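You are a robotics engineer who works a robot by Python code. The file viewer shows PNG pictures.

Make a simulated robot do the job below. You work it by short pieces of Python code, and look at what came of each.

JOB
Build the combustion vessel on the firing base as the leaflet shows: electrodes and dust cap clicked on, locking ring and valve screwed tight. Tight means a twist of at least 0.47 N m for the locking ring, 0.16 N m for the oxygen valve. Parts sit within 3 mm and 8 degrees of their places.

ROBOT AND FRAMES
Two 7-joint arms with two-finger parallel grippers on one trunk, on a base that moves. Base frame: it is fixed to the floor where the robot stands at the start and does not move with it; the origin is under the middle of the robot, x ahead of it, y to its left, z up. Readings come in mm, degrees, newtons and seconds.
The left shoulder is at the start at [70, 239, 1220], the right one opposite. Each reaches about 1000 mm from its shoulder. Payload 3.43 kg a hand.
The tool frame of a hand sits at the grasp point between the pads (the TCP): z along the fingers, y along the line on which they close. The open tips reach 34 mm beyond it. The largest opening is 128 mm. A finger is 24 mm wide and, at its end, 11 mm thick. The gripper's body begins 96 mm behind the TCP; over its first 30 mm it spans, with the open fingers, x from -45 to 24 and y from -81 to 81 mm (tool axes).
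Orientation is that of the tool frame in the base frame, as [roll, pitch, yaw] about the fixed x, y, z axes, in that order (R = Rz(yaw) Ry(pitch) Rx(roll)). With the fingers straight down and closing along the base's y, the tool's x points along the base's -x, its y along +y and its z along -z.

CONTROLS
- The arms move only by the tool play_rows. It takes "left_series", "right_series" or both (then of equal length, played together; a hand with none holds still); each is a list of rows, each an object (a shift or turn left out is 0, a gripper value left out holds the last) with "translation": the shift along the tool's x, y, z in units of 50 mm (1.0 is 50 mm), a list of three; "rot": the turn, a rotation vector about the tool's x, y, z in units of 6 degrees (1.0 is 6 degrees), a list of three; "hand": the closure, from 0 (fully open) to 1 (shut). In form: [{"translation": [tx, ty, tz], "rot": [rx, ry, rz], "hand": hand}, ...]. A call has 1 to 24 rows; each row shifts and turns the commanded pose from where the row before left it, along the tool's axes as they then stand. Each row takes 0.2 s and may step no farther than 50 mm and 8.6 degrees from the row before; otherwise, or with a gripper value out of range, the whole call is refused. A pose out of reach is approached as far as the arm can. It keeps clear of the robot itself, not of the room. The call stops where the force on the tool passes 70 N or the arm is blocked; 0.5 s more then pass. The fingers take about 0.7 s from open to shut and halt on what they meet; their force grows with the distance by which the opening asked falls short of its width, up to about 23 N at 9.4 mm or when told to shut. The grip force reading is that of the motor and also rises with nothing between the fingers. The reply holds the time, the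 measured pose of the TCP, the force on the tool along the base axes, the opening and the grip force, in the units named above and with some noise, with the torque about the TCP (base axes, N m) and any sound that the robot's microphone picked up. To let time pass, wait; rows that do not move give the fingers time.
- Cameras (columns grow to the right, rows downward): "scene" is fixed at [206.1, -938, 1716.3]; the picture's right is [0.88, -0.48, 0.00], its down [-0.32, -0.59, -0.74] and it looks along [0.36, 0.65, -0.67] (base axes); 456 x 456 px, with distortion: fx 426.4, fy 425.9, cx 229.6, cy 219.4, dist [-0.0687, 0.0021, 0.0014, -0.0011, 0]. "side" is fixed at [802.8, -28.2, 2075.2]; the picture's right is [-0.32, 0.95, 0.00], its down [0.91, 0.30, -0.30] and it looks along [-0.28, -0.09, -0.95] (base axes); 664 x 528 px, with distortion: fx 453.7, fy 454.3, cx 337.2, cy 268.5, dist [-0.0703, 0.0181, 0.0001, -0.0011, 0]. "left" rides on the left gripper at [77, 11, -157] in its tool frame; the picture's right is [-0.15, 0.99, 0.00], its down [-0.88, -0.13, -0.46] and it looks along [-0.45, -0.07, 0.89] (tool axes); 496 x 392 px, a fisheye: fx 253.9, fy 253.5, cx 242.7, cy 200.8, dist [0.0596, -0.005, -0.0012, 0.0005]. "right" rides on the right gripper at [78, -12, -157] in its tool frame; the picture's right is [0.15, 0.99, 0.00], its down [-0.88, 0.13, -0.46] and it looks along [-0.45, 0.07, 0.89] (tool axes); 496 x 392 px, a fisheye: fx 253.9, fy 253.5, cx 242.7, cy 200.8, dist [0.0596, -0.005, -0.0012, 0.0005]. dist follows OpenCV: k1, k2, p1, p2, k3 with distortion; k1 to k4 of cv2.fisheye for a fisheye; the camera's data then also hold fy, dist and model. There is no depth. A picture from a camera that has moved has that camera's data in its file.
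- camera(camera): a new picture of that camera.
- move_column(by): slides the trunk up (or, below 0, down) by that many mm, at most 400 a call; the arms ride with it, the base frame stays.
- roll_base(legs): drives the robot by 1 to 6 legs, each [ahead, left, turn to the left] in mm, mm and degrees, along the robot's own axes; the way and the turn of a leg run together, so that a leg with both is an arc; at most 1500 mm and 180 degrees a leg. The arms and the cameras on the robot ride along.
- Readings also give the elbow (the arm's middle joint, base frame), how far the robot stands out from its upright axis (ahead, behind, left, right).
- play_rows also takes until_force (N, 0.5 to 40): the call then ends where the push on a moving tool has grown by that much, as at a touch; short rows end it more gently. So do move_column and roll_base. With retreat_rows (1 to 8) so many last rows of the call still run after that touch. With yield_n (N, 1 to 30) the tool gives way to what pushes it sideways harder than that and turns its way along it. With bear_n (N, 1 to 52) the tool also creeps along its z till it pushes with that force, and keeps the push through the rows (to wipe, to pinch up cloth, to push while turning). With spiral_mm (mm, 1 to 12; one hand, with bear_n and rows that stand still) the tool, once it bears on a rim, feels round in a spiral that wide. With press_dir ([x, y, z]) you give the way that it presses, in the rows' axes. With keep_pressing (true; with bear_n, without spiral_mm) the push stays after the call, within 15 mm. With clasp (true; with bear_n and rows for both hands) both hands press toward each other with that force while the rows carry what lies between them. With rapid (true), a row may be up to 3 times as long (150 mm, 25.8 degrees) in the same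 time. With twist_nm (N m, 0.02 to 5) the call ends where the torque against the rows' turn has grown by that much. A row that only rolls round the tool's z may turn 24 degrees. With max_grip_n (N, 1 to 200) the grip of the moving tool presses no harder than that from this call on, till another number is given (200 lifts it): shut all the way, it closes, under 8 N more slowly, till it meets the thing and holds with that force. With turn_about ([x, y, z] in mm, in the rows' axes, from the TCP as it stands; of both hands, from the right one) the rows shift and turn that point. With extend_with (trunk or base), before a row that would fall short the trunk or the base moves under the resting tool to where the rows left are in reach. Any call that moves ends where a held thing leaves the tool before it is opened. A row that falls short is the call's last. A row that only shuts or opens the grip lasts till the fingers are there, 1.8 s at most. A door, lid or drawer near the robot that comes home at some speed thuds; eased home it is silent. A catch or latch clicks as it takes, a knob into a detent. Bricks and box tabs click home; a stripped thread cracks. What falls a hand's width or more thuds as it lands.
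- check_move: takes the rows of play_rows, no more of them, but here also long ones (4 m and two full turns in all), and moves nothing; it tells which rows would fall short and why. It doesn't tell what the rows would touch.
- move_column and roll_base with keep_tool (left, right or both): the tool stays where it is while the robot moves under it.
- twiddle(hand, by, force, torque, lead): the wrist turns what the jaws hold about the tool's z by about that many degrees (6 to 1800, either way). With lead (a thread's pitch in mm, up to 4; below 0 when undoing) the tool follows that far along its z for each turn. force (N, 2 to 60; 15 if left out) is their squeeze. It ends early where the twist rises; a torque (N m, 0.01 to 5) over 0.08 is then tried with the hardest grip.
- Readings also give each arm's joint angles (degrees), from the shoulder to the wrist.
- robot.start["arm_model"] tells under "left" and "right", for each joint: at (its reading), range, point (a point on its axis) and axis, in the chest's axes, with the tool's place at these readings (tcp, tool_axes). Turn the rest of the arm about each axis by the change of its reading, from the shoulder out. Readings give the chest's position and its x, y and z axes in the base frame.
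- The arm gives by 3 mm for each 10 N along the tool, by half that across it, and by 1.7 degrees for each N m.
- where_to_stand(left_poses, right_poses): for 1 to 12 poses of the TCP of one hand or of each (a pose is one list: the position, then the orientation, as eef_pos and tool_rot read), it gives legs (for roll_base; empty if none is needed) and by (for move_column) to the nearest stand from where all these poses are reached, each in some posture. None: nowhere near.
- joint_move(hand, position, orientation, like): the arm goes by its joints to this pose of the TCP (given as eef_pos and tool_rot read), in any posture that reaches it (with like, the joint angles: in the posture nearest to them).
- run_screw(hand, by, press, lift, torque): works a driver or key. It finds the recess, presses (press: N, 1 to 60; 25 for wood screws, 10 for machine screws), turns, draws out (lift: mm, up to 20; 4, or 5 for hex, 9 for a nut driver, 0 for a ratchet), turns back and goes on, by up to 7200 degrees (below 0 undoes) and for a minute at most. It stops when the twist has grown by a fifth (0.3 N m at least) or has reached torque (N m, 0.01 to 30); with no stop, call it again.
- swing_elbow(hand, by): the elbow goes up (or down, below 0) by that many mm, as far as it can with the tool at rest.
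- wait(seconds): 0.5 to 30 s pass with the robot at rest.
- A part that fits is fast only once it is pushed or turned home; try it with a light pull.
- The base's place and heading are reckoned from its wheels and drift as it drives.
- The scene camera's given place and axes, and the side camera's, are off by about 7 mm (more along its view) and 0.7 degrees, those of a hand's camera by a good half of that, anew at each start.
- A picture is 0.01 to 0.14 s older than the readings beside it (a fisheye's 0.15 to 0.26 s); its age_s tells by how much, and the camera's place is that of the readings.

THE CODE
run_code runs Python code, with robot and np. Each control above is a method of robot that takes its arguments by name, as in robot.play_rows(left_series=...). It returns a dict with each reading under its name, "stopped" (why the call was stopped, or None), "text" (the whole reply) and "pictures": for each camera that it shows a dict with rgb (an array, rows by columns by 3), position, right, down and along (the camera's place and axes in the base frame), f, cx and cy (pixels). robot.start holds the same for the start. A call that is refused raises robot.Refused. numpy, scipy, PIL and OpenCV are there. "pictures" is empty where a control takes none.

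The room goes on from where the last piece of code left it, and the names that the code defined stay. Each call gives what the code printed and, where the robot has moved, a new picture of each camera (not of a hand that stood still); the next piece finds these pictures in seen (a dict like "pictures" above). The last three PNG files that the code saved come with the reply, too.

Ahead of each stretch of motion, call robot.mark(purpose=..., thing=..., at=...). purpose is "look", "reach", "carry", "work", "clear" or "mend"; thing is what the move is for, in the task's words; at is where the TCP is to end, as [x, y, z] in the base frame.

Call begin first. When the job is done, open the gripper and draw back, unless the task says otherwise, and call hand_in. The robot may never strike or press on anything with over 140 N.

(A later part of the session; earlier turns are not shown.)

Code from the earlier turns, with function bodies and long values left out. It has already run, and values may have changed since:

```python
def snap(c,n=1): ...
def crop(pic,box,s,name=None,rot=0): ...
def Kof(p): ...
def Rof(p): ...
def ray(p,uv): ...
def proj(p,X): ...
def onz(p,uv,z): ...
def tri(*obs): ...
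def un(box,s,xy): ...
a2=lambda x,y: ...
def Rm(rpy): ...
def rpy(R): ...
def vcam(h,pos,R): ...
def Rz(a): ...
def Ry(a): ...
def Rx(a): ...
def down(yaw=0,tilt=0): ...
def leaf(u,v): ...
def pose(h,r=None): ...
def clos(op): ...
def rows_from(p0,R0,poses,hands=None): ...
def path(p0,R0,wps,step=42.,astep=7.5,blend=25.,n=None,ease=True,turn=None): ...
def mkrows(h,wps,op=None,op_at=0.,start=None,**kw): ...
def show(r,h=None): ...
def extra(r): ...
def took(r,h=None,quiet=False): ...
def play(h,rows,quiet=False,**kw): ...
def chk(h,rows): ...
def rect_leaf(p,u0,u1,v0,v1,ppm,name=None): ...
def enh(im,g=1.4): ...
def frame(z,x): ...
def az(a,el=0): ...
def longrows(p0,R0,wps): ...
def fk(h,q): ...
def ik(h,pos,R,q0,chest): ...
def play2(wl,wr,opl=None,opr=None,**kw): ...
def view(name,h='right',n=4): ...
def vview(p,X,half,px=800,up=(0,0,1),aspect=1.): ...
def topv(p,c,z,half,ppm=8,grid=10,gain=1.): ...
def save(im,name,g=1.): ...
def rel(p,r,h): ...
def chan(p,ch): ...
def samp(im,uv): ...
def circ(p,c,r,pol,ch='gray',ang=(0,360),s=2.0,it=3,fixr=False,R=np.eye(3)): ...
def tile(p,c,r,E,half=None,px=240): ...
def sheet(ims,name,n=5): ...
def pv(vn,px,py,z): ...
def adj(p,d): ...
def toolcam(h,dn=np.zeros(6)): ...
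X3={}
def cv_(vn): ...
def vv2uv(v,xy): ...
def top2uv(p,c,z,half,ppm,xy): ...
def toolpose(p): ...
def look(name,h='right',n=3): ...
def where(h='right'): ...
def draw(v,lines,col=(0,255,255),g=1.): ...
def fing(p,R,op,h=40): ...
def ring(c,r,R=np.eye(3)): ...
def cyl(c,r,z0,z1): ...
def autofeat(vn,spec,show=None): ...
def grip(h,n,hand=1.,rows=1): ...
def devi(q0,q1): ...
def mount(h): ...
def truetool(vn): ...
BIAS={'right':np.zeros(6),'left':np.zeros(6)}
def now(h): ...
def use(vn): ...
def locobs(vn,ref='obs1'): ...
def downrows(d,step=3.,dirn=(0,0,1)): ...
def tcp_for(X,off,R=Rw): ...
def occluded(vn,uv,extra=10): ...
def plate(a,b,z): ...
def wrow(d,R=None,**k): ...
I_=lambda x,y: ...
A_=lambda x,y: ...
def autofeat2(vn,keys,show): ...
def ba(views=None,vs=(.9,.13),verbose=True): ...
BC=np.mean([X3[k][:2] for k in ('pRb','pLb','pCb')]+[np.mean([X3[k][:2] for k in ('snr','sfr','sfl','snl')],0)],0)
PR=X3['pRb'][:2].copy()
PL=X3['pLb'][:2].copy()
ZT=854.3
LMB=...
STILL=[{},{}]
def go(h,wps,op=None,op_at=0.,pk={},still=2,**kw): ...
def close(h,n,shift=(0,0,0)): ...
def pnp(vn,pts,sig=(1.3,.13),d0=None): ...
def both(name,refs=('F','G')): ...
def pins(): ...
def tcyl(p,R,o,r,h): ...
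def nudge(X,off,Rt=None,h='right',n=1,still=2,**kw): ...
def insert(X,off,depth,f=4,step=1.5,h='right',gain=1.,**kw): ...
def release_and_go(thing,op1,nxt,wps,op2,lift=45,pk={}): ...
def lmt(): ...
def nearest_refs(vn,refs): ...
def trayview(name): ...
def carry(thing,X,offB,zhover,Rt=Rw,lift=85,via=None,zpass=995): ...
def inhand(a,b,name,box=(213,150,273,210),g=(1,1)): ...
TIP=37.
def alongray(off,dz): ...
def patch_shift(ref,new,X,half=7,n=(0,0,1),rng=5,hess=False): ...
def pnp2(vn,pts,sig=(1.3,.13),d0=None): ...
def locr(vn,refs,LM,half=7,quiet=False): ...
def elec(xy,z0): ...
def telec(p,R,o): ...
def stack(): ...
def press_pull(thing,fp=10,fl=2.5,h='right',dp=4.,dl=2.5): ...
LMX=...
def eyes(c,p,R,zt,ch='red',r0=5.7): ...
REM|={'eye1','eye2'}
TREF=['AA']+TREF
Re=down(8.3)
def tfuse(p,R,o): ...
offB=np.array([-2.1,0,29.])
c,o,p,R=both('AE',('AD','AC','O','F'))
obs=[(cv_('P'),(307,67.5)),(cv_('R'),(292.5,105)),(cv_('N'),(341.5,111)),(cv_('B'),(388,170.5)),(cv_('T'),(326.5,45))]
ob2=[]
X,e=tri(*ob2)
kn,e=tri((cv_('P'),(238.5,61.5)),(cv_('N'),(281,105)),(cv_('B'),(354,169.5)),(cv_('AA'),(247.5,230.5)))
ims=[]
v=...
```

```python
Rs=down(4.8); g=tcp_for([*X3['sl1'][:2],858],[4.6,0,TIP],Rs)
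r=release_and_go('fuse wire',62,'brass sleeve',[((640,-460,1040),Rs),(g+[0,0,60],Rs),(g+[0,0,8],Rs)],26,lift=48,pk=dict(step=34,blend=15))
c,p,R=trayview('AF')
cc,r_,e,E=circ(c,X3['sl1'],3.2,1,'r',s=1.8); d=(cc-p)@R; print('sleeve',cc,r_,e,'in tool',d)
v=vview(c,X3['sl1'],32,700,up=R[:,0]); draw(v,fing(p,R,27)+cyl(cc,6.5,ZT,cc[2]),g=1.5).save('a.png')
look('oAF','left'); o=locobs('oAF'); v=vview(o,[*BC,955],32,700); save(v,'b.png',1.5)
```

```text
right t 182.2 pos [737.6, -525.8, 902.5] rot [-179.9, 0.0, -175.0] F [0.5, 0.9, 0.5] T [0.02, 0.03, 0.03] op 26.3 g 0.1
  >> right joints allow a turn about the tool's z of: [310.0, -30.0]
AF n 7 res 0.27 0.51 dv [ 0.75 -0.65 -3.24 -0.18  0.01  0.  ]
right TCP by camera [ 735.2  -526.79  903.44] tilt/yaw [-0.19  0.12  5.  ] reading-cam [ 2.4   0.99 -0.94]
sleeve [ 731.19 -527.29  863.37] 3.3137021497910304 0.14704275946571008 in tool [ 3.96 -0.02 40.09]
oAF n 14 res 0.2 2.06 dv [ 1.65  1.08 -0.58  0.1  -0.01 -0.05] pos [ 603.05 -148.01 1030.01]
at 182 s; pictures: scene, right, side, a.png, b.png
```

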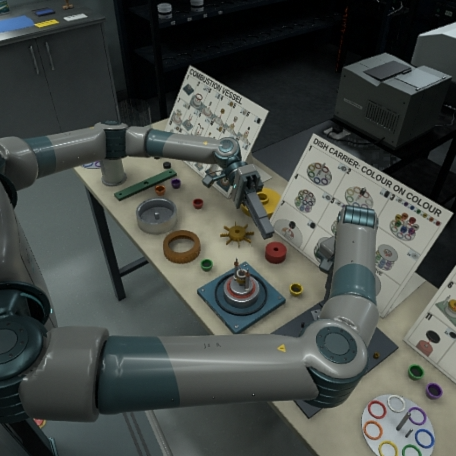

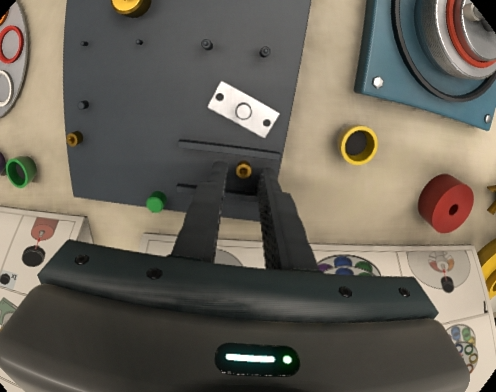

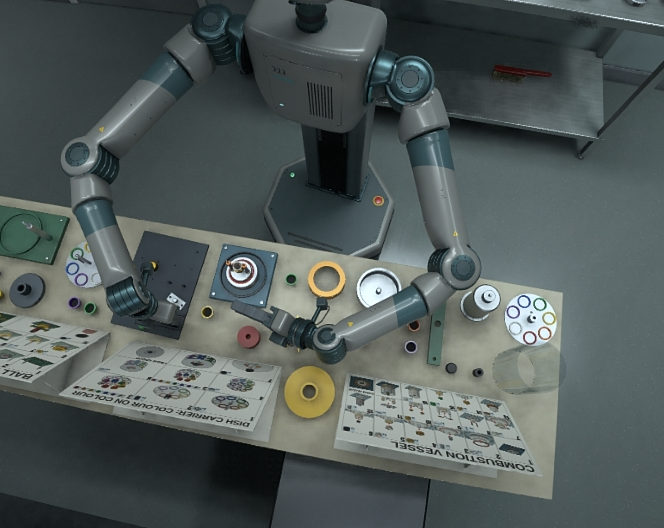

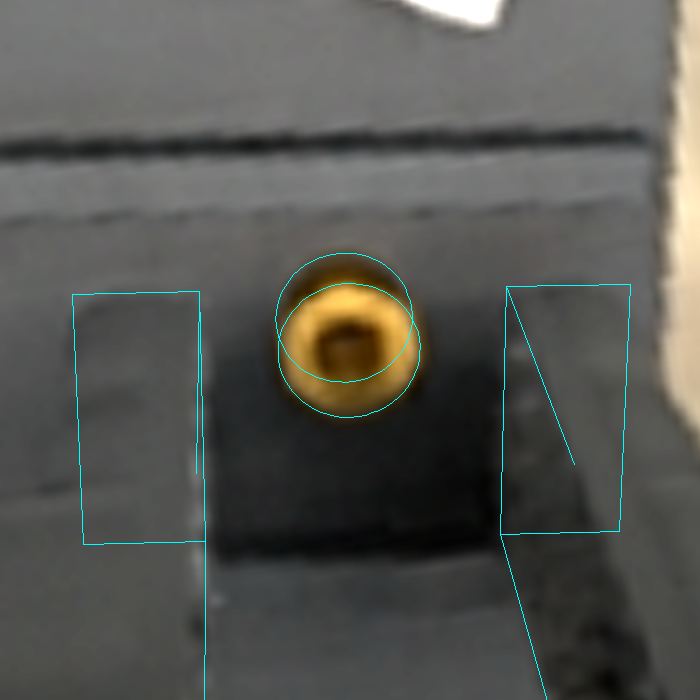

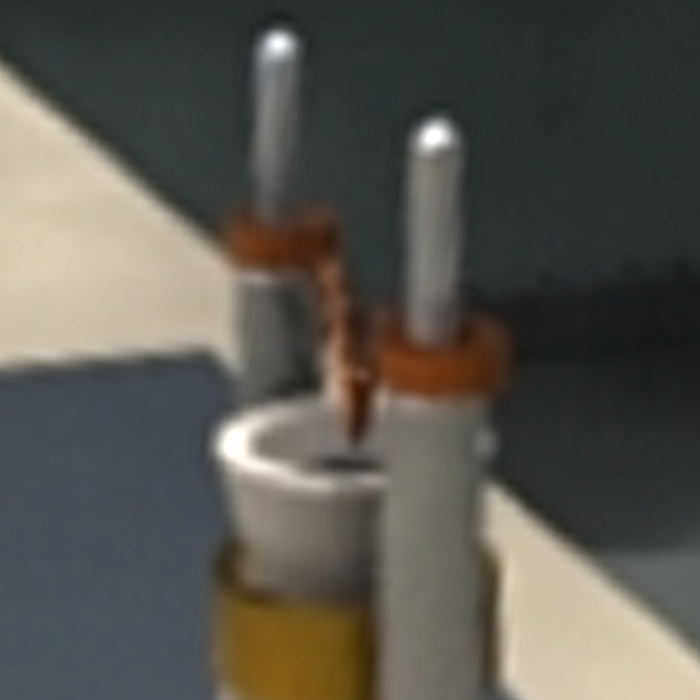

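```python
r=play('right',[wrow([.3,0,-3.1],R)]*3+[{},{'hand':1.},{}],max_grip_n=10)
LMX+=[onz(cv_('AF'),uv,z) for uv,z in [((207,44),866),((265,51),866),((181,143),862),((446,203),880)]]
look('AG'); c=locr('AG',['AF'],lmt(),half=9); p,R=use('AG')
cc,r_,e,E=circ(c,X3['sl1'],3.2,1,'r',s=1.5); offT=(cc-p)@R; print('top in tool',offT,r_,e)
offT=alongray(offT,-1.3); offT[1]=0; offB=offT+[0,0,9.2]; print(offB); TREF=['AF']+TREF
def tips(): return [ring([*q,z],r_) for q in (PR,PL) for z,r_ in ((978.8,2.15),(962.3,5.9))]
if 10<r['right_opening']<15:
    r=carry('brass sleeve',[*PR,962.3],offB,986,Rt=Re,lift=110,zpass=1050)
    c,o,p,R=both('AH',('AC','AE','O','F'))
    X=p+R@offB; print('sleeve',X,'err',X[:2]-PR)
    v=vview(o,[*PR,983],24,700); draw(v,tips()+tcyl(p,R,offB,6.5,9.2),g=1.8).save('b.png')
    v=vview(c,[*PR,983],22,700,up=R[:,0]); draw(v,tips()+tcyl(p,R,offB,6.5,9.2),g=1.4).save('c.png')
    inhand('AG','AH','a.png',g=(1.4,1.4))
```

```text
right t 184.8 pos [738.7, -526.9, 893.6] rot [179.7, 0.1, -175.0] F [0.2, 0.2, 1.0] T [0.02, -0.01, -0.01] op 11.5 g 9.7
  >> right joints allow a turn about the tool's z of: [320.0, -30.0]
AG n 15 res 0.09 0.2 dv [-0.07 -1.2  -1.13  0.    0.01 -0.08]
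top in tool [ 4.76  0.31 30.27] 3.4665637000388494 0.16113237378250975
[ 5.26  0.   38.17]
right t 187.6 pos [566.2, -406.4, 1025.1] rot [-179.9, -0.3, -171.9] F [-0.1, -1.1, 0.1] T [-0.02, 0.01, 0.03] op 11.5 g 10.1
  >> right joints allow a turn about the tool's z of: [280.0, -60.0]
AH n 13 res 0.08 0.45 dv [-0.19  0.79 -0.09  0.14 -0.02  0.05]
right TCP by camera [ 565.78 -406.15 1025.6 ] tilt/yaw [-0.26  0.11  8.17] reading-cam [ 0.42 -0.25 -0.5 ]
oAH n 14 res 0.2 1.62 dv [ 2.11  1.68 -0.28 -0.01  0.06 -0.04] pos [ 603.9  -147.87 1029.56]
sleeve [ 560.52 -407.09  987.44] err [1.64 0.37]
at 188 s; pictures: scene, right, side, b.png, c.png, a.png
```

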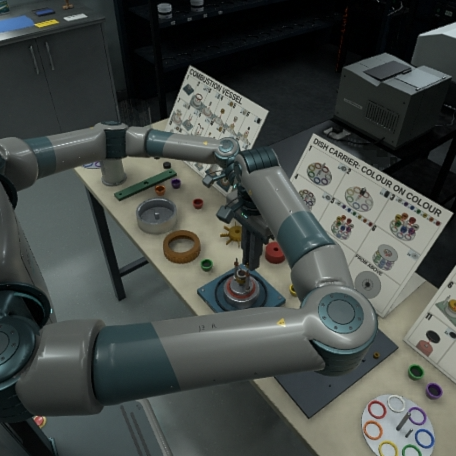

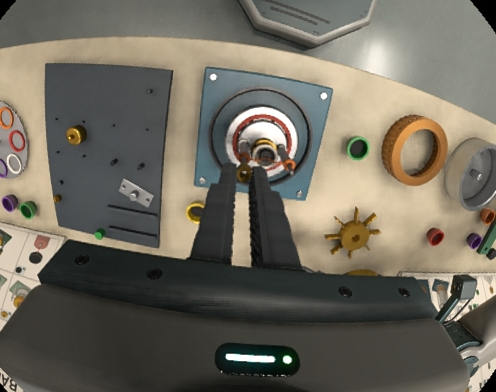

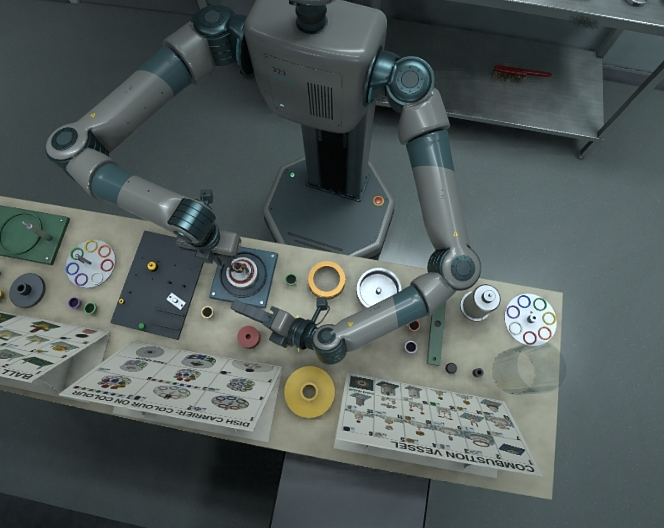

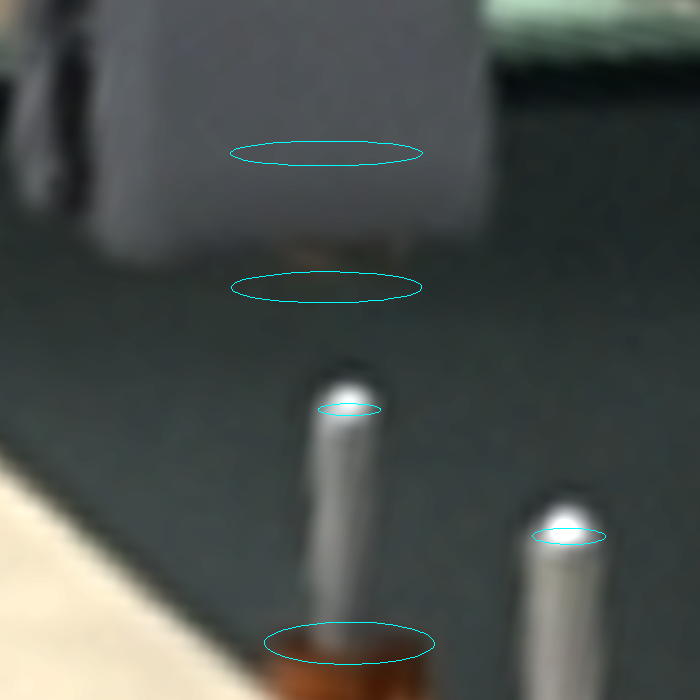

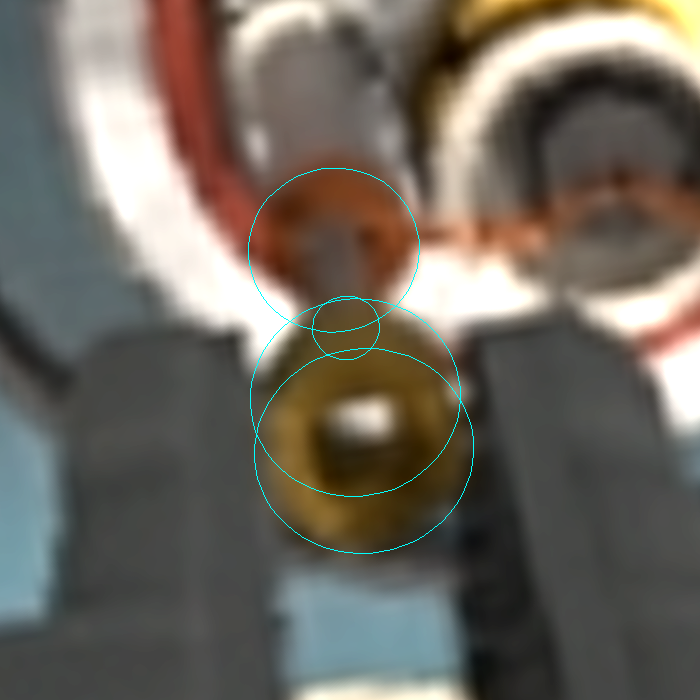

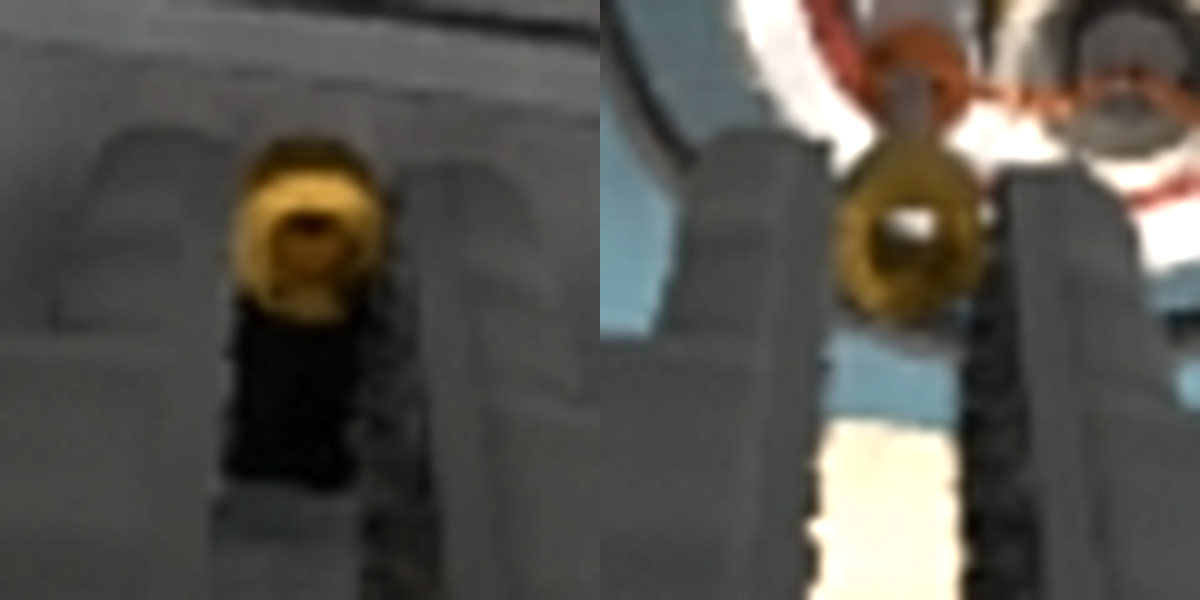

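```python
r=insert([*PR,0],offB,27,f=4,step=1.7)
c,o,p,R=both('AI',('AH','AC','AE','O','F'))
X=p+R@offB; print('sleeve',X,'err',X[:2]-PR)
v=vview(o,[*BC,968],30,700); save(v,'b.png',1.8)
v=vview(c,[*PR,968],22,600,up=R[:,0]); save(v,'c.png',1.4)
```

```text
right t 189.8 pos [565.2, -405.7, 1016.7] rot [-179.9, -0.3, -171.8] F [-0.5, 0.1, 0.2] T [0.0, 0.02, -0.02] op 11.5 g 9.8
STOPPED stopped in row 8 (right hand): the force on the tool changed by as much as was asked; the commanded pose now lies on the row's line, as far along as the tool got
  >> right joints allow a turn about the tool's z of: [280.0, -60.0] | stopped in row 8 (right hand): the force on the tool changed by as much as was asked; the commanded pose now lies on the row's line, as far along as the tool got
right t 190.3 pos [565.5, -405.7, 1016.8] rot [-179.9, -0.3, -171.8] F [1.0, 0.5, 0.7] T [-0.01, 0.0, -0.01] op 11.5 g 9.5
AI n 12 res 0.05 0.1 dv [-0.49 -0.75  1.68  0.01  0.02  0.03]
right TCP by camera [ 563.84 -405.95 1015.09] tilt/yaw [-0.25  0.13  8.21] reading-cam [1.66 0.25 1.71]
oAI n 14 res 0.19 1.21 dv [ 2.17  1.43 -0.25  0.04  0.06 -0.02] pos [ 603.59 -147.76 1029.33]
sleeve [ 558.57 -406.88  976.93] err [-0.31  0.57]
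at 190 s; pictures: scene, right, side, b.png, c.png
```

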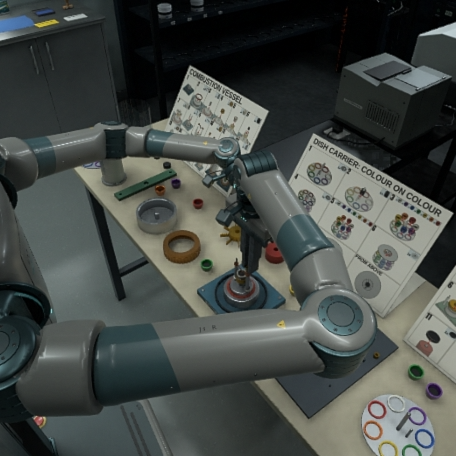

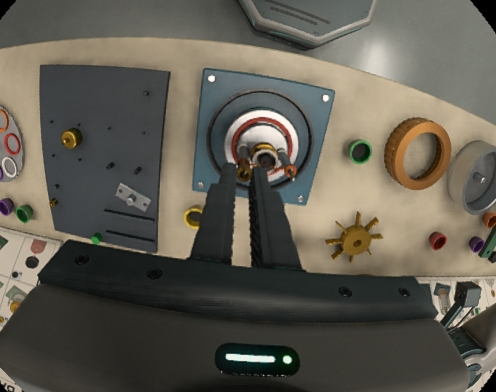

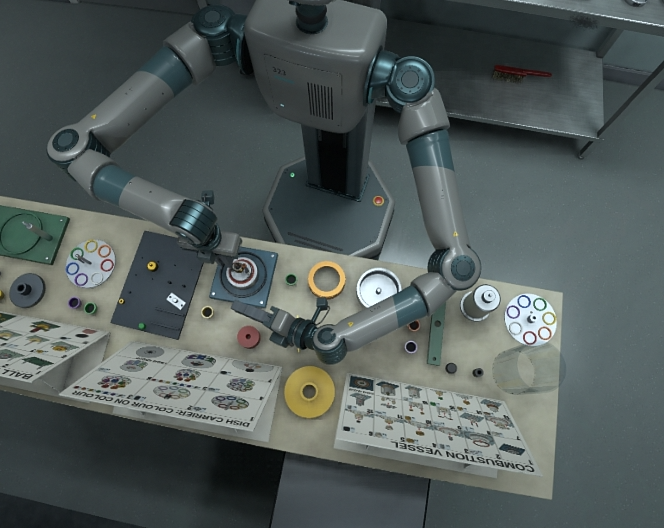

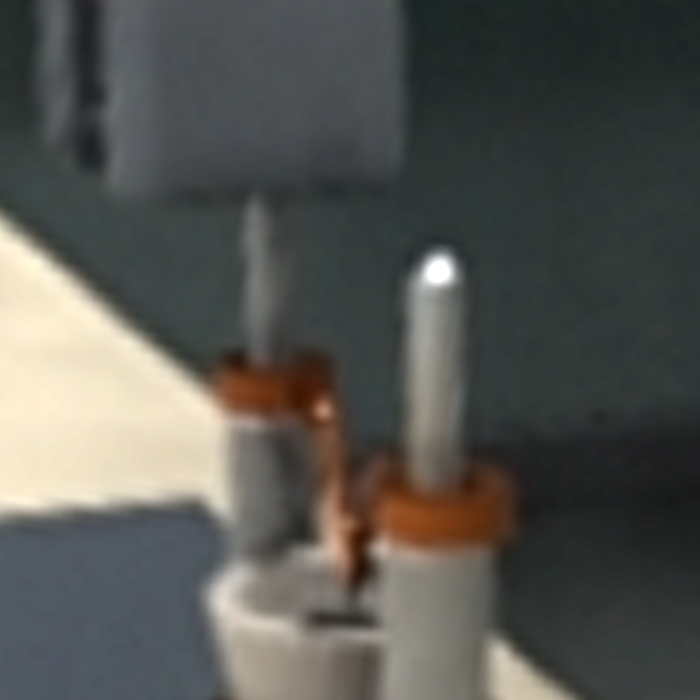

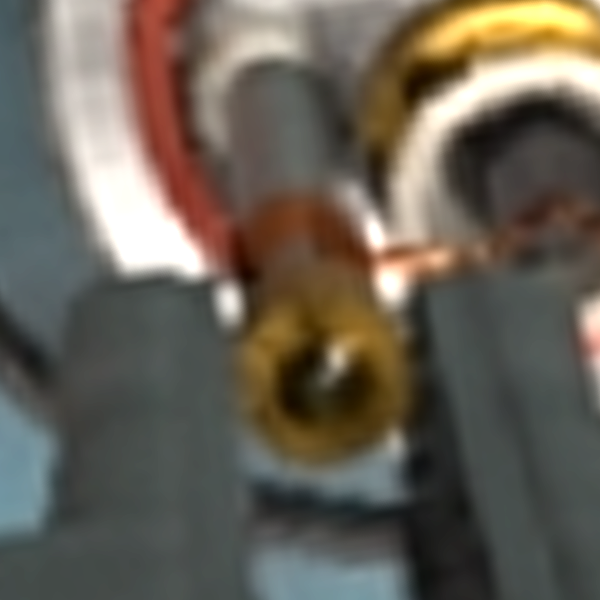

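```python
r=insert([*PR,0],offB,17.5,f=6,step=1.7)
c,o,p,R=both('AJ',('AH','AC','AE','O','F'))
X=p+R@offB; print('sleeve',X,'err',X[:2]-PR)
v=vview(o,[*BC,968],30,700); save(v,'b.png',1.8)
```

```text
right t 193.0 pos [565.0, -406.5, 1001.1] rot [-180.0, -0.3, -171.8] F [-0.4, -0.2, 0.9] T [0.02, 0.03, -0.01] op 10.7 g 11.6
  >> right joints allow a turn about the tool's z of: [280.0, -60.0]
right t 193.6 pos [565.1, -406.5, 1001.1] rot [-180.0, -0.3, -171.8] F [-1.0, 0.8, 1.2] T [0.04, 0.02, -0.03] op 10.7 g 11.8
AJ n 12 res 0.08 0.14 dv [-0.93 -0.28  1.51  0.04  0.02  0.02]
right TCP by camera [ 564.1  -406.66  998.74] tilt/yaw [-0.17  0.23  8.21] reading-cam [1.   0.16 2.36]
oAJ n 14 res 0.15 1.09 dv [ 1.82  1.31 -0.48  0.05  0.03 -0.04] pos [ 603.23 -147.59 1029.68]
sleeve [ 558.76 -407.55  960.6 ] err [-0.12 -0.09]
at 194 s; pictures: scene, right, side, b.png
```

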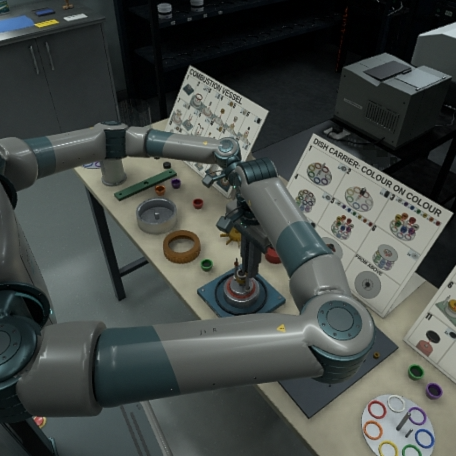

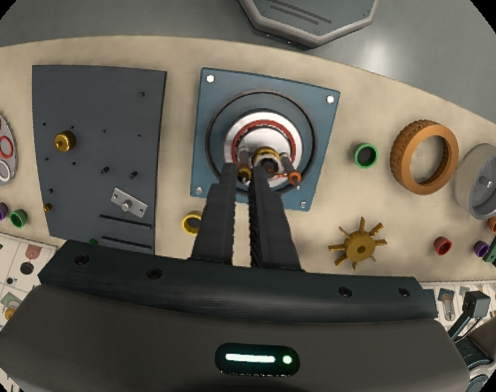

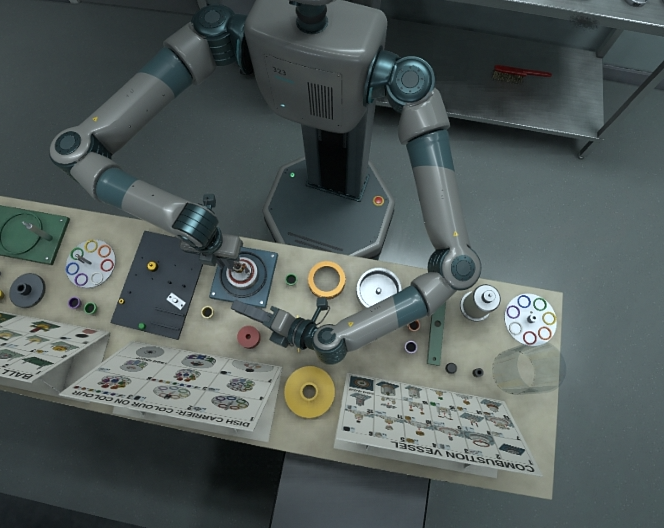

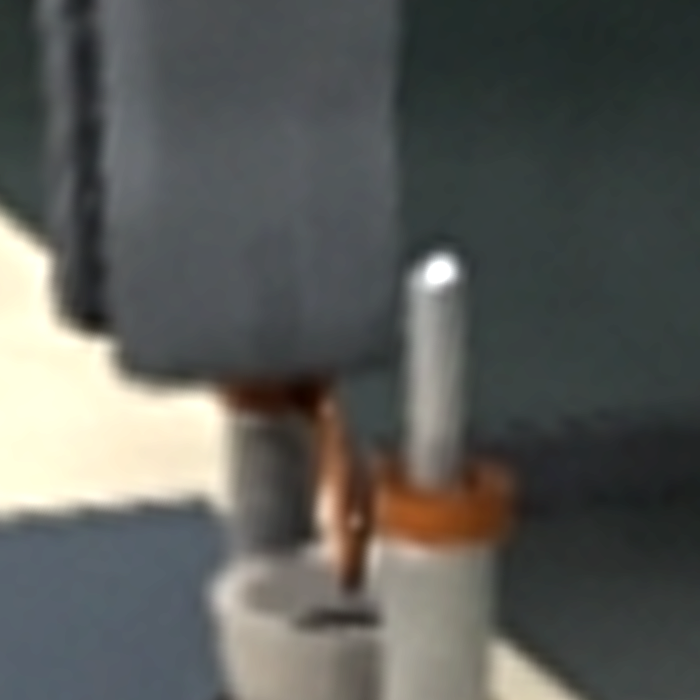

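```python
X3['sl2'][2]=863.2
g=tcp_for([*X3['sl2'][:2],858],[0,0,TIP],Re)
play('right',[wrow([0,0,.8],R)],quiet=True,still=0) if False else None
r=release_and_go('brass sleeve',20,'second brass sleeve',[((650,-540,1030),Re),(g+[0,0,60],Re),(g+[0,0,2.5],Re)],27,lift=40,pk=dict(step=36,blend=15))
REM.add('sl1')
c,p,R=trayview('AK')
cc,r_,e,E=circ(c,X3['sl2'],3.2,1,'r',s=1.8); d=(cc-p)@R; print('sleeve',cc,r_,e,'in tool',d)
v=vview(c,X3['sl2'],32,600,up=R[:,0]); draw(v,fing(p,R,27)+cyl(cc,6.5,ZT,cc[2]),g=1.5).save('a.png')
look('oAK','left'); o=locobs('oAK'); v=vview(o,[*BC,960],30,700); save(v,'b.png',1.5)
```

```text
right t 198.1 pos [735.3, -682.6, 898.9] rot [179.9, 0.3, -171.8] F [0.0, -0.8, -0.5] T [0.03, -0.03, -0.03] op 26.7 g 0.0
  >> right joints allow a turn about the tool's z of: [330.0, -10.0]
AK n 7 res 0.42 1.16 dv [ 1.75 -0.44  0.41 -0.11  0.03 -0.02]
right TCP by camera [ 733.64 -681.18  898.32] tilt/yaw [-0.07 -0.26  8.09] reading-cam [ 1.66 -1.42  0.58]
sleeve [ 734.22 -681.35  863.2 ] 3.1869080080473213 0.15096008489477497 in tool [-0.39 -0.2  35.12]
oAK n 14 res 0.24 0.49 dv [ 1.24  0.42  0.71 -0.11 -0.04 -0.  ] pos [ 603.55 -148.5  1029.74]
at 198 s; pictures: scene, right, side, a.png, b.png
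```

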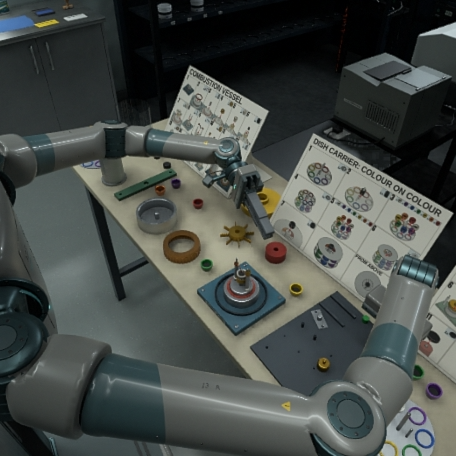

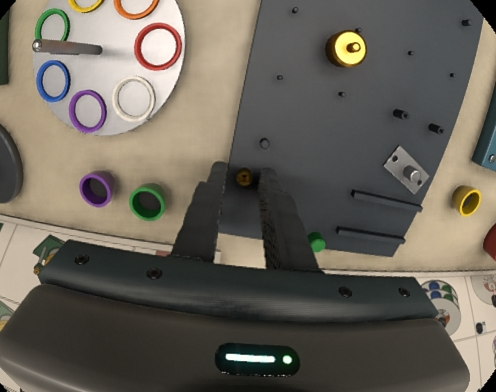

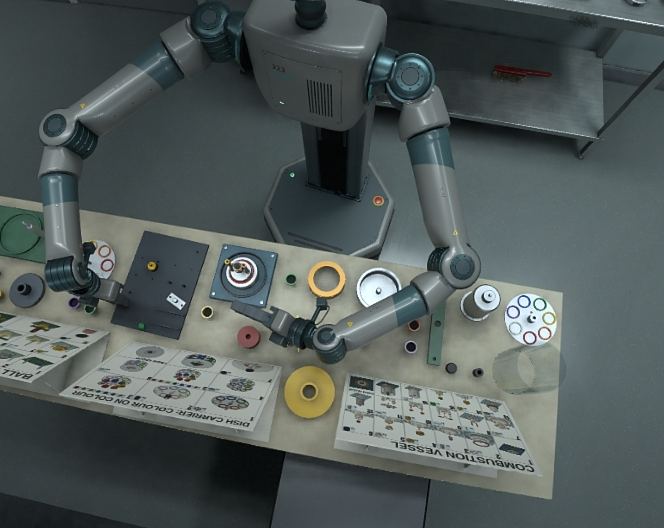

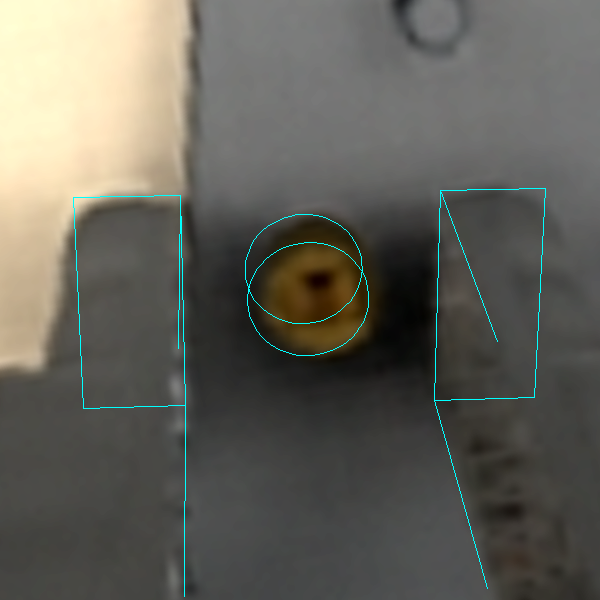

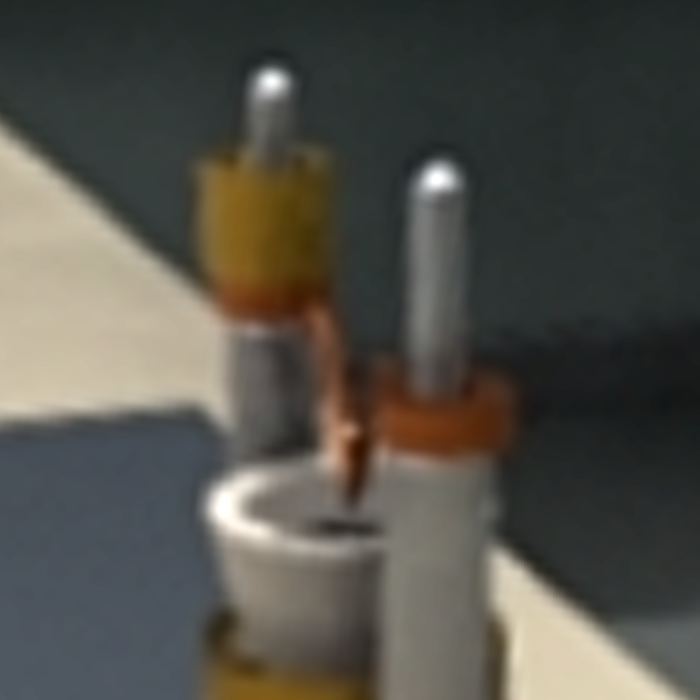

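```python
r=play('right',[{'translation':[0,.3/50,3.3/50]},{},{'hand':1.},{}],max_grip_n=10)
LMX+=[onz(cv_('AK'),uv,z) for uv,z in [((158,46),856),((133,99),856),((97,189),870),((147,201),870)]]
look('AL'); c=locr('AL',['AK'],lmt(),half=9); p,R=use('AL')
cc,r_,e,E=circ(c,[734.2,-681.2,863.3],3.2,1,'r',s=1.5); offT=(cc-p)@R; print('top in tool',offT,r_,e)
cc2,r2,e2,E=circ(c,[734.2,-681.2,860],6.5,-1,'yel',s=1.5); print('silhouette',(cc2-p)@R,r2,e2)
v=vview(c,cc,16,500,up=R[:,0]); draw(v,cyl(cc,6.5,ZT,cc[2])+[ring(cc,3.2)],g=2.2).save('a.png')
offT=alongray(offT,-2); offT[1]=0; offB=offT+[0,0,9.2]; print(offB); TREF=['AK']+TREF; REM.add('sl2')
if 10<r['right_opening']<15:
    r=carry('second brass sleeve',[*PL,962.3],offB,986,Rt=Re,lift=110,zpass=1052)
    c,o,p,R=both('AM',('AC','AE','O','F'))
    X=p+R@offB; print('sleeve',X,'err',X[:2]-PL)
    v=vview(o,[*PL,983],24,700); draw(v,tips()+tcyl(p,R,offB,6.5,10.5),g=2.2).save('b.png')
    v=vview(c,[*PL,983],22,700,up=R[:,0]); draw(v,tips()+tcyl(p,R,offB,6.5,10.5),g=1.4).save('c.png')
```

```text
right t 199.9 pos [736.5, -681.6, 895.5] rot [179.8, 0.2, -171.8] F [-0.4, 0.8, 0.2] T [0.02, -0.05, -0.03] op 11.4 g 10.0
  >> right joints allow a turn about the tool's z of: [330.0, -10.0]
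AL n 21 res 0.04 0.13 dv [ 2.78 -0.38 -0.25 -0.01  0.05 -0.07]
top in tool [-0.64 -0.93 31.54] 3.126420124049939 0.23050512670499296
silhouette [-1.88  0.11 34.84] 6.00627034302041 0.5099943436276929
[ 0.18  0.   38.74]
right t 204.4 pos [551.9, -368.9, 1024.7] rot [179.8, 0.3, -171.4] F [0.1, 0.1, 0.0] T [-0.02, -0.01, 0.01] op 11.4 g 10.0
  >> right joints allow a turn about the tool's z of: [270.0, -70.0]
AM n 12 res 0.07 0.2 dv [-0.27 -0.    0.61 -0.01  0.01  0.15]
right TCP by camera [ 550.75 -368.16 1023.03] tilt/yaw [ 0.04 -0.3   8.63] reading-cam [ 1.15 -0.74  1.67]
oAM n 14 res 0.28 2.17 dv [ 1.66  1.02  0.76  0.01  0.02 -0.06] pos [ 603.39 -147.64 1029.49]
sleeve [ 550.76 -368.13  984.29] err [-2.12 -1.65]
at 204 s; pictures: scene, right, side, a.png, b.png, c.png
```

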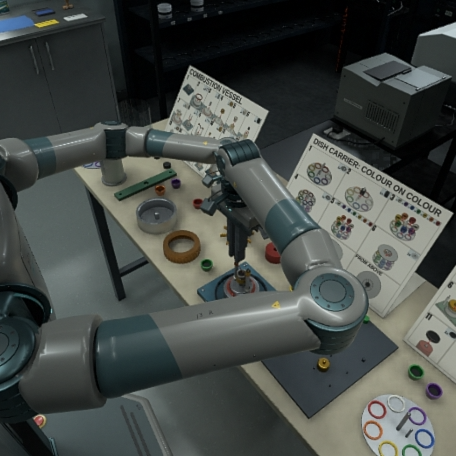

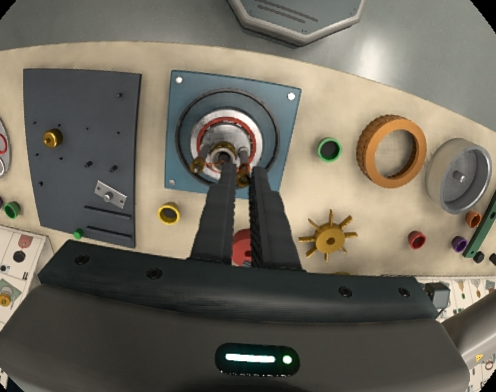

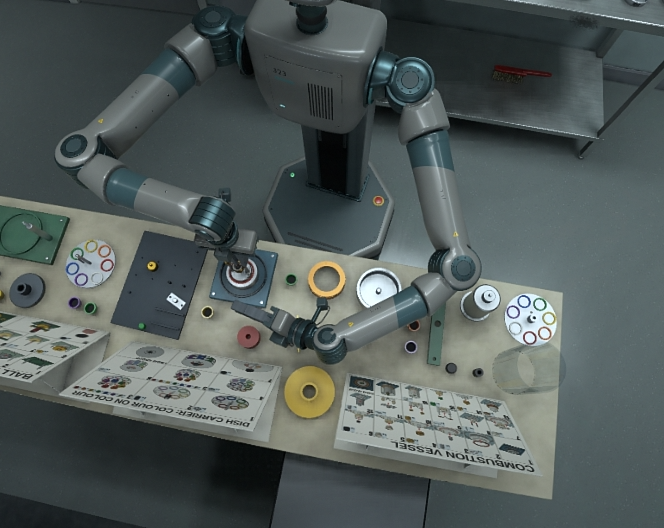

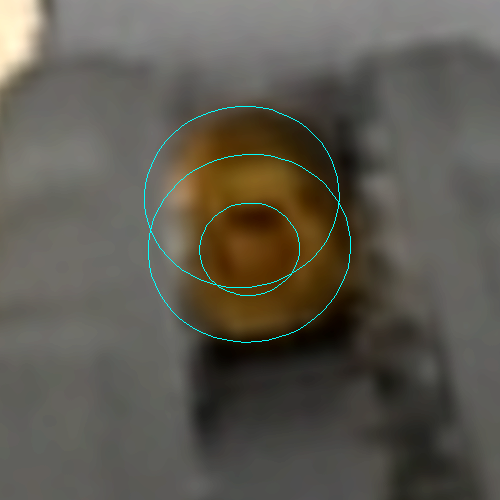

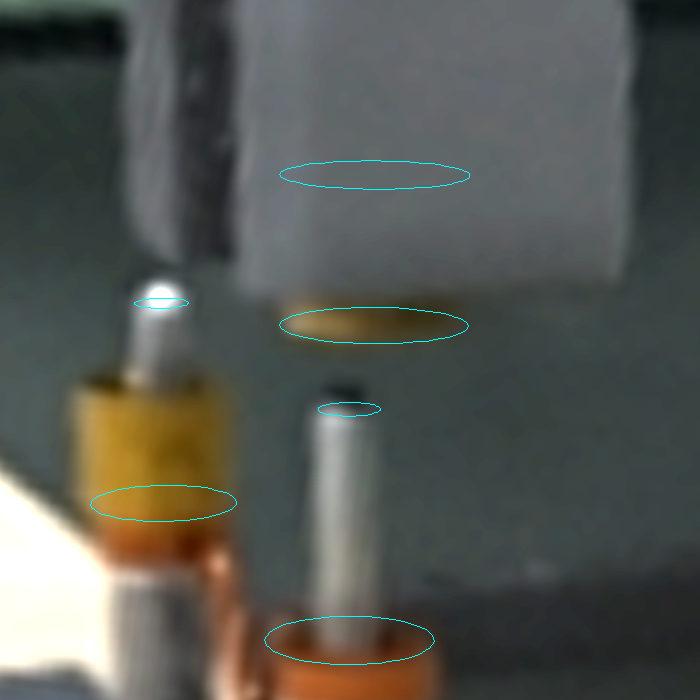

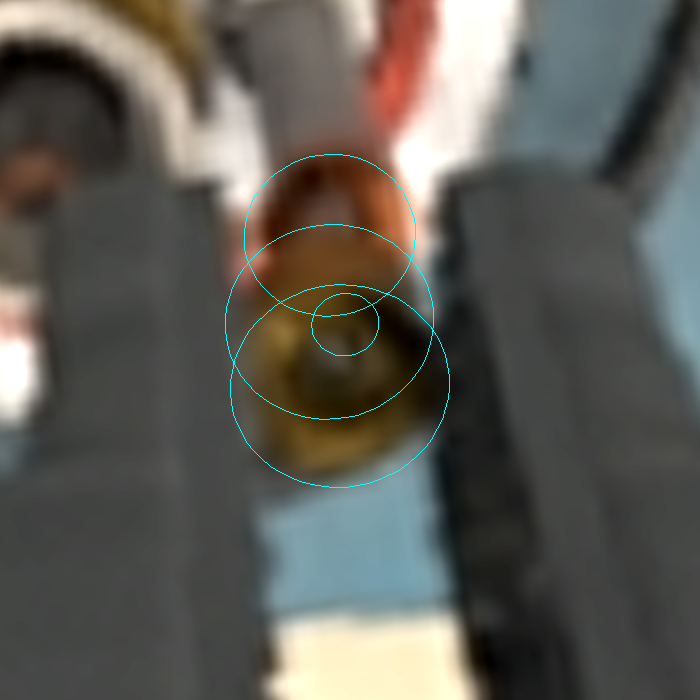

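```python
r=nudge([*(PL+[.1,.15]),983],offB,n=2,still=3)
look('AN'); BIAS['right']=np.zeros(6); locr('AN',['AM','AC','AE'],LMB); p,R=use('AN'); X=p+R@offB; print('sleeve',X,'err',X[:2]-PL)
r=insert([*(PL+[.1,.15]),0],offB,X[2]-960,f=6,step=1.7)
c,o,p,R=both('AO',('AM','AC','AE','O','F'))
X=p+R@offB; print('sleeve',X,'err',X[:2]-PL)
v=vview(o,[*BC,968],30,700); save(v,'b.png',1.8)
```

```text
right t 205.4 pos [554.4, -367.2, 1023.3] rot [179.8, 0.3, -171.4] F [0.5, 0.0, 0.1] T [0.0, -0.01, 0.02] op 11.4 g 10.2
  >> right joints allow a turn about the tool's z of: [270.0, -60.0]
AN n 14 res 0.07 0.21 dv [-0.57 -0.57  1.    0.02  0.01  0.04]
sleeve [ 553.36 -367.53  983.19] err [ 0.48 -1.06]
right t 208.7 pos [557.3, -365.9, 1003.8] rot [179.8, 0.2, -171.3] F [-1.1, 0.1, 5.0] T [-0.01, 0.02, -0.05] op 11.4 g 10.0
  >> right joints allow a turn about the tool's z of: [270.0, -60.0]
right t 209.2 pos [554.8, -365.3, 1001.0] rot [179.8, 0.2, -171.3] F [-1.0, -0.2, 5.5] T [0.03, 0.02, -0.03] op 11.4 g 10.3
AO n 14 res 0.06 0.14 dv [-0.52  0.18  1.37  0.07  0.06 -0.03]
right TCP by camera [ 553.9  -365.98 1000.17] tilt/yaw [ 0.12 -0.39  8.63] reading-cam [0.9  0.68 0.83]
oAO n 14 res 0.17 0.84 dv [ 1.63  1.28  0.91 -0.03  0.02 -0.05] pos [ 603.38 -147.71 1029.56]
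sleeve [ 553.97 -365.88  961.43] err [1.09 0.59]
at 209 s; pictures: scene, right, side, b.png
```

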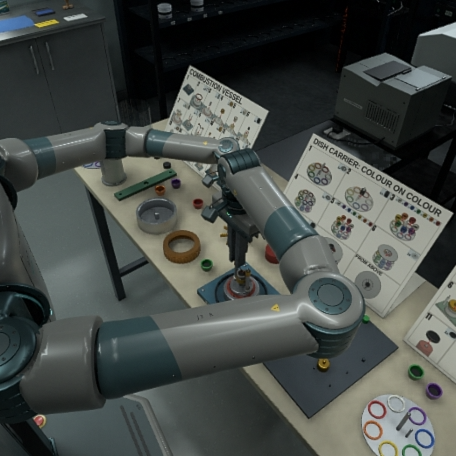

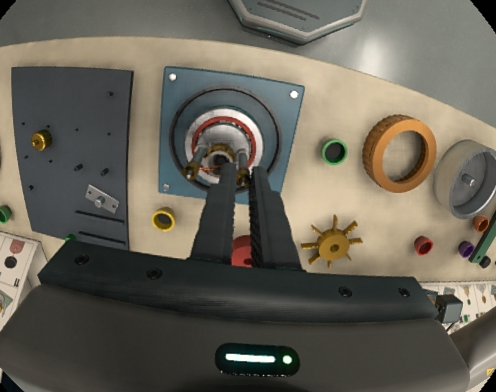

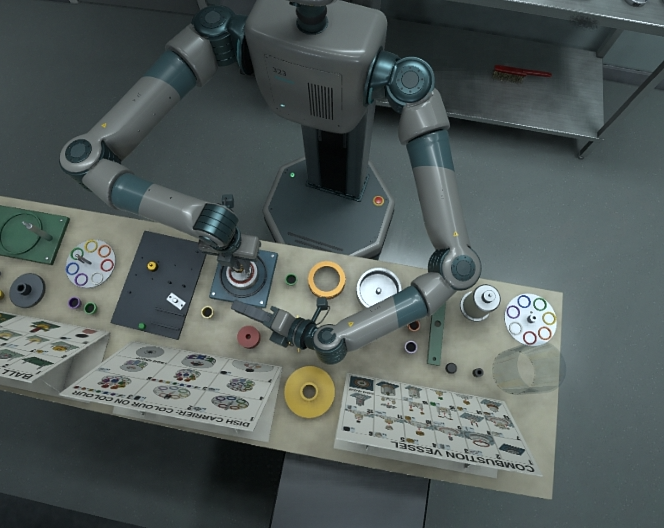

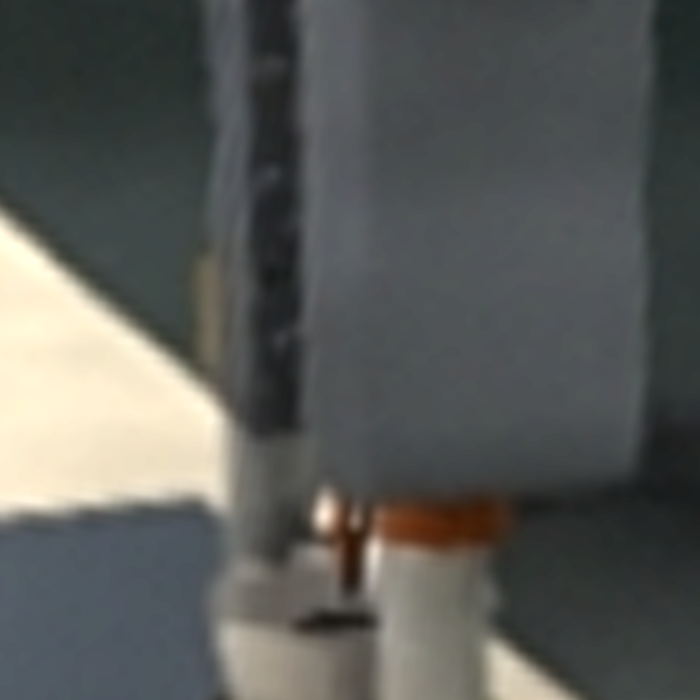

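```python
KB=(X3['bh1']+X3['bh2'])/2; dv_=X3['bh1']-X3['bh2']; yb=np.degrees(np.arctan2(dv_[1],dv_[0]))-180; print(yb)
Rb=down(yb); g=tcp_for([*KB[:2],860],[-.6,0,TIP],Rb)
p,R=now('right')
robot.mark(purpose='clear',thing='second brass sleeve',at=list(p+[0,0,45]))
play('right',[wrow([0,0,1.5],R,hand=clos(20)),{}],quiet=True)
robot.mark(purpose='reach',thing='baffle plate',at=list(g))
wps=[(p+[0,0,42],R),((610,-450,1035),down(-40)),(g+[0,0,60],Rb),(g+[0,0,6],Rb)]
rows=mkrows('right',wps,start=(p,R),op=22,op_at=1.3,blend=16,step=32,astep=8.2); print(len(rows))
r=play('right',rows+STILL)
c,p,R=trayview('AP')
H=[]
for k in ('bh1','bh2'):
    cc,r_,e,E=circ(c,X3[k],2.8,1,'gray',s=1.8); H.append((cc-p)@R); print(k,cc,r_,e,'in tool',H[-1])
v=vview(c,KB,40,700,up=R[:,0]); draw(v,fing(p,R,23)+cyl(KB,5.5,857,869)+[ring(X3['bh1'],2.8),ring(X3['bh2'],2.8)],g=1.2).save('a.png')
look('oAP','left'); o=locobs('oAP'); v=vview(o,[*BC,960],30,700); draw(v,elec(PR,912.3)+elec(PL,912.3)+[ring([*q,972.5],6.5) for q in (PR,PL)],g=1.5).save('b.png')
```

```text
-105.92693231689127
19
right t 214.5 pos [683.5, -541.6, 903.7] rot [-179.7, 0.3, 74.1] F [0.6, 0.6, -0.1] T [0.01, -0.04, -0.02] op 21.8 g 0.1
  >> right joints allow a turn about the tool's z of: [190.0, -150.0]
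AP n 11 res 0.71 2.07 dv [ 0.23  0.31 -0.72 -0.04  0.28  0.13]
right TCP by camera [ 683.03 -541.62  904.59] tilt/yaw [  -0.6    -0.42 -105.93] reading-cam [ 0.47  0.02 -0.89]
bh1 [ 689.59 -519.2   857.08] 2.920635337337164 0.1412254741504704 in tool [23.71  0.66 47.34]
bh2 [ 678.38 -559.62  857.05] 2.899385313628573 0.023103075768108505 in tool [-18.24   0.97  47.67]
oAP n 14 res 0.15 0.62 dv [ 1.25  1.26  1.03  0.02 -0.01 -0.01] pos [ 603.33 -148.34 1029.68]
at 214 s; pictures: scene, right, side, a.png, b.png
```

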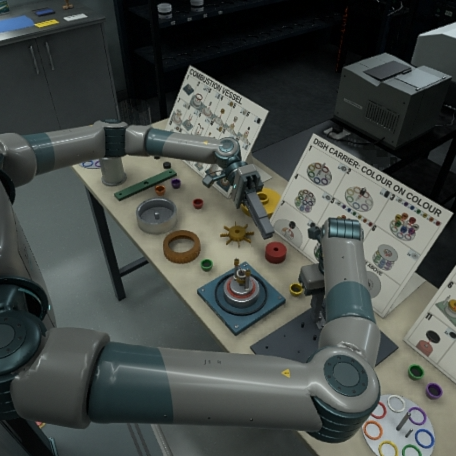

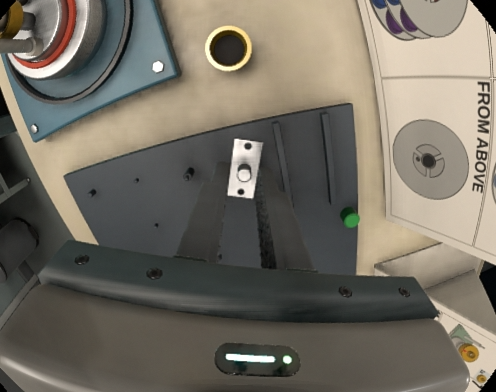

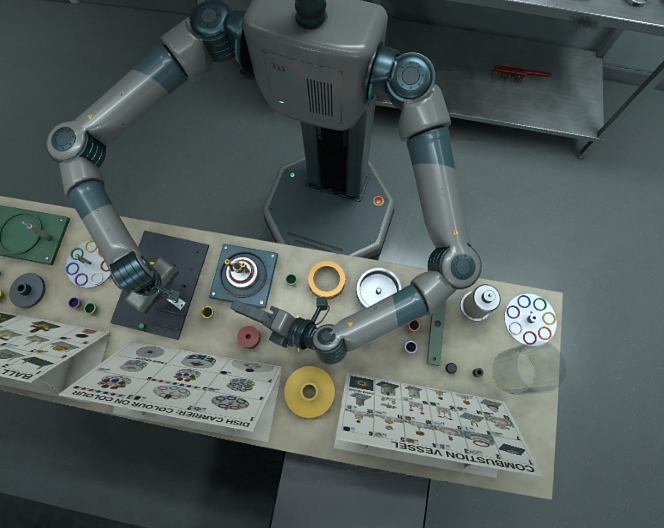

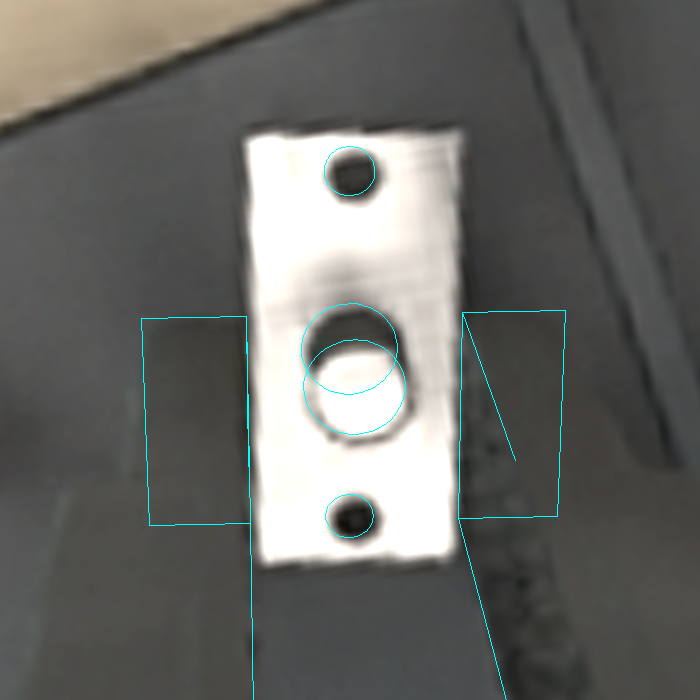

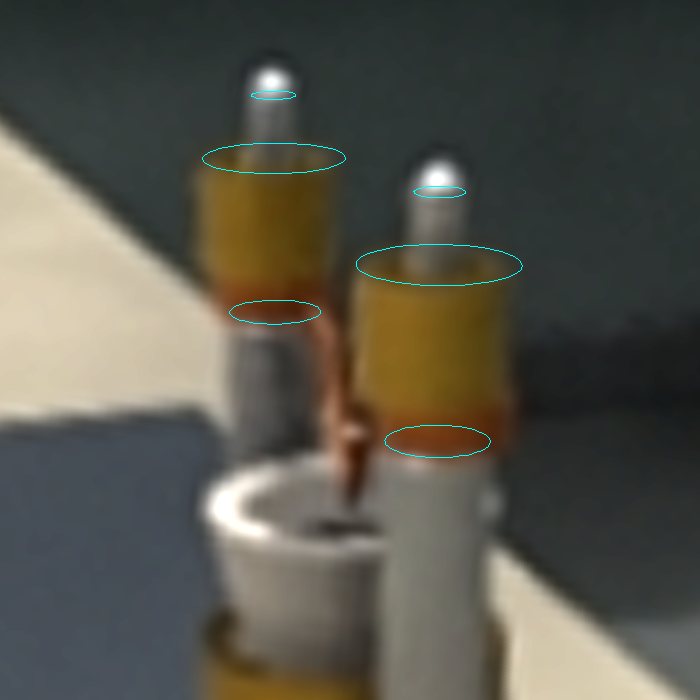

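```python
import inspect
c=cv_('AP'); p,R=now('right'); print(p, KB)
v=vview(c,[*KB[:2],860],45,px=800,up=R[:,0]); save(v,'a.png',1.2)
sc=snap('scene',2); sd=snap('side',2)
crop(sc,(0,0,456,456),2,'b.png'); crop(sd,(0,0,664,528),1.6,'c.png')
```

```text
[ 683.03 -541.62  904.59] [ 683.53 -538.77  857.06]
at 214 s; pictures: a.png, b.png, c.png
```

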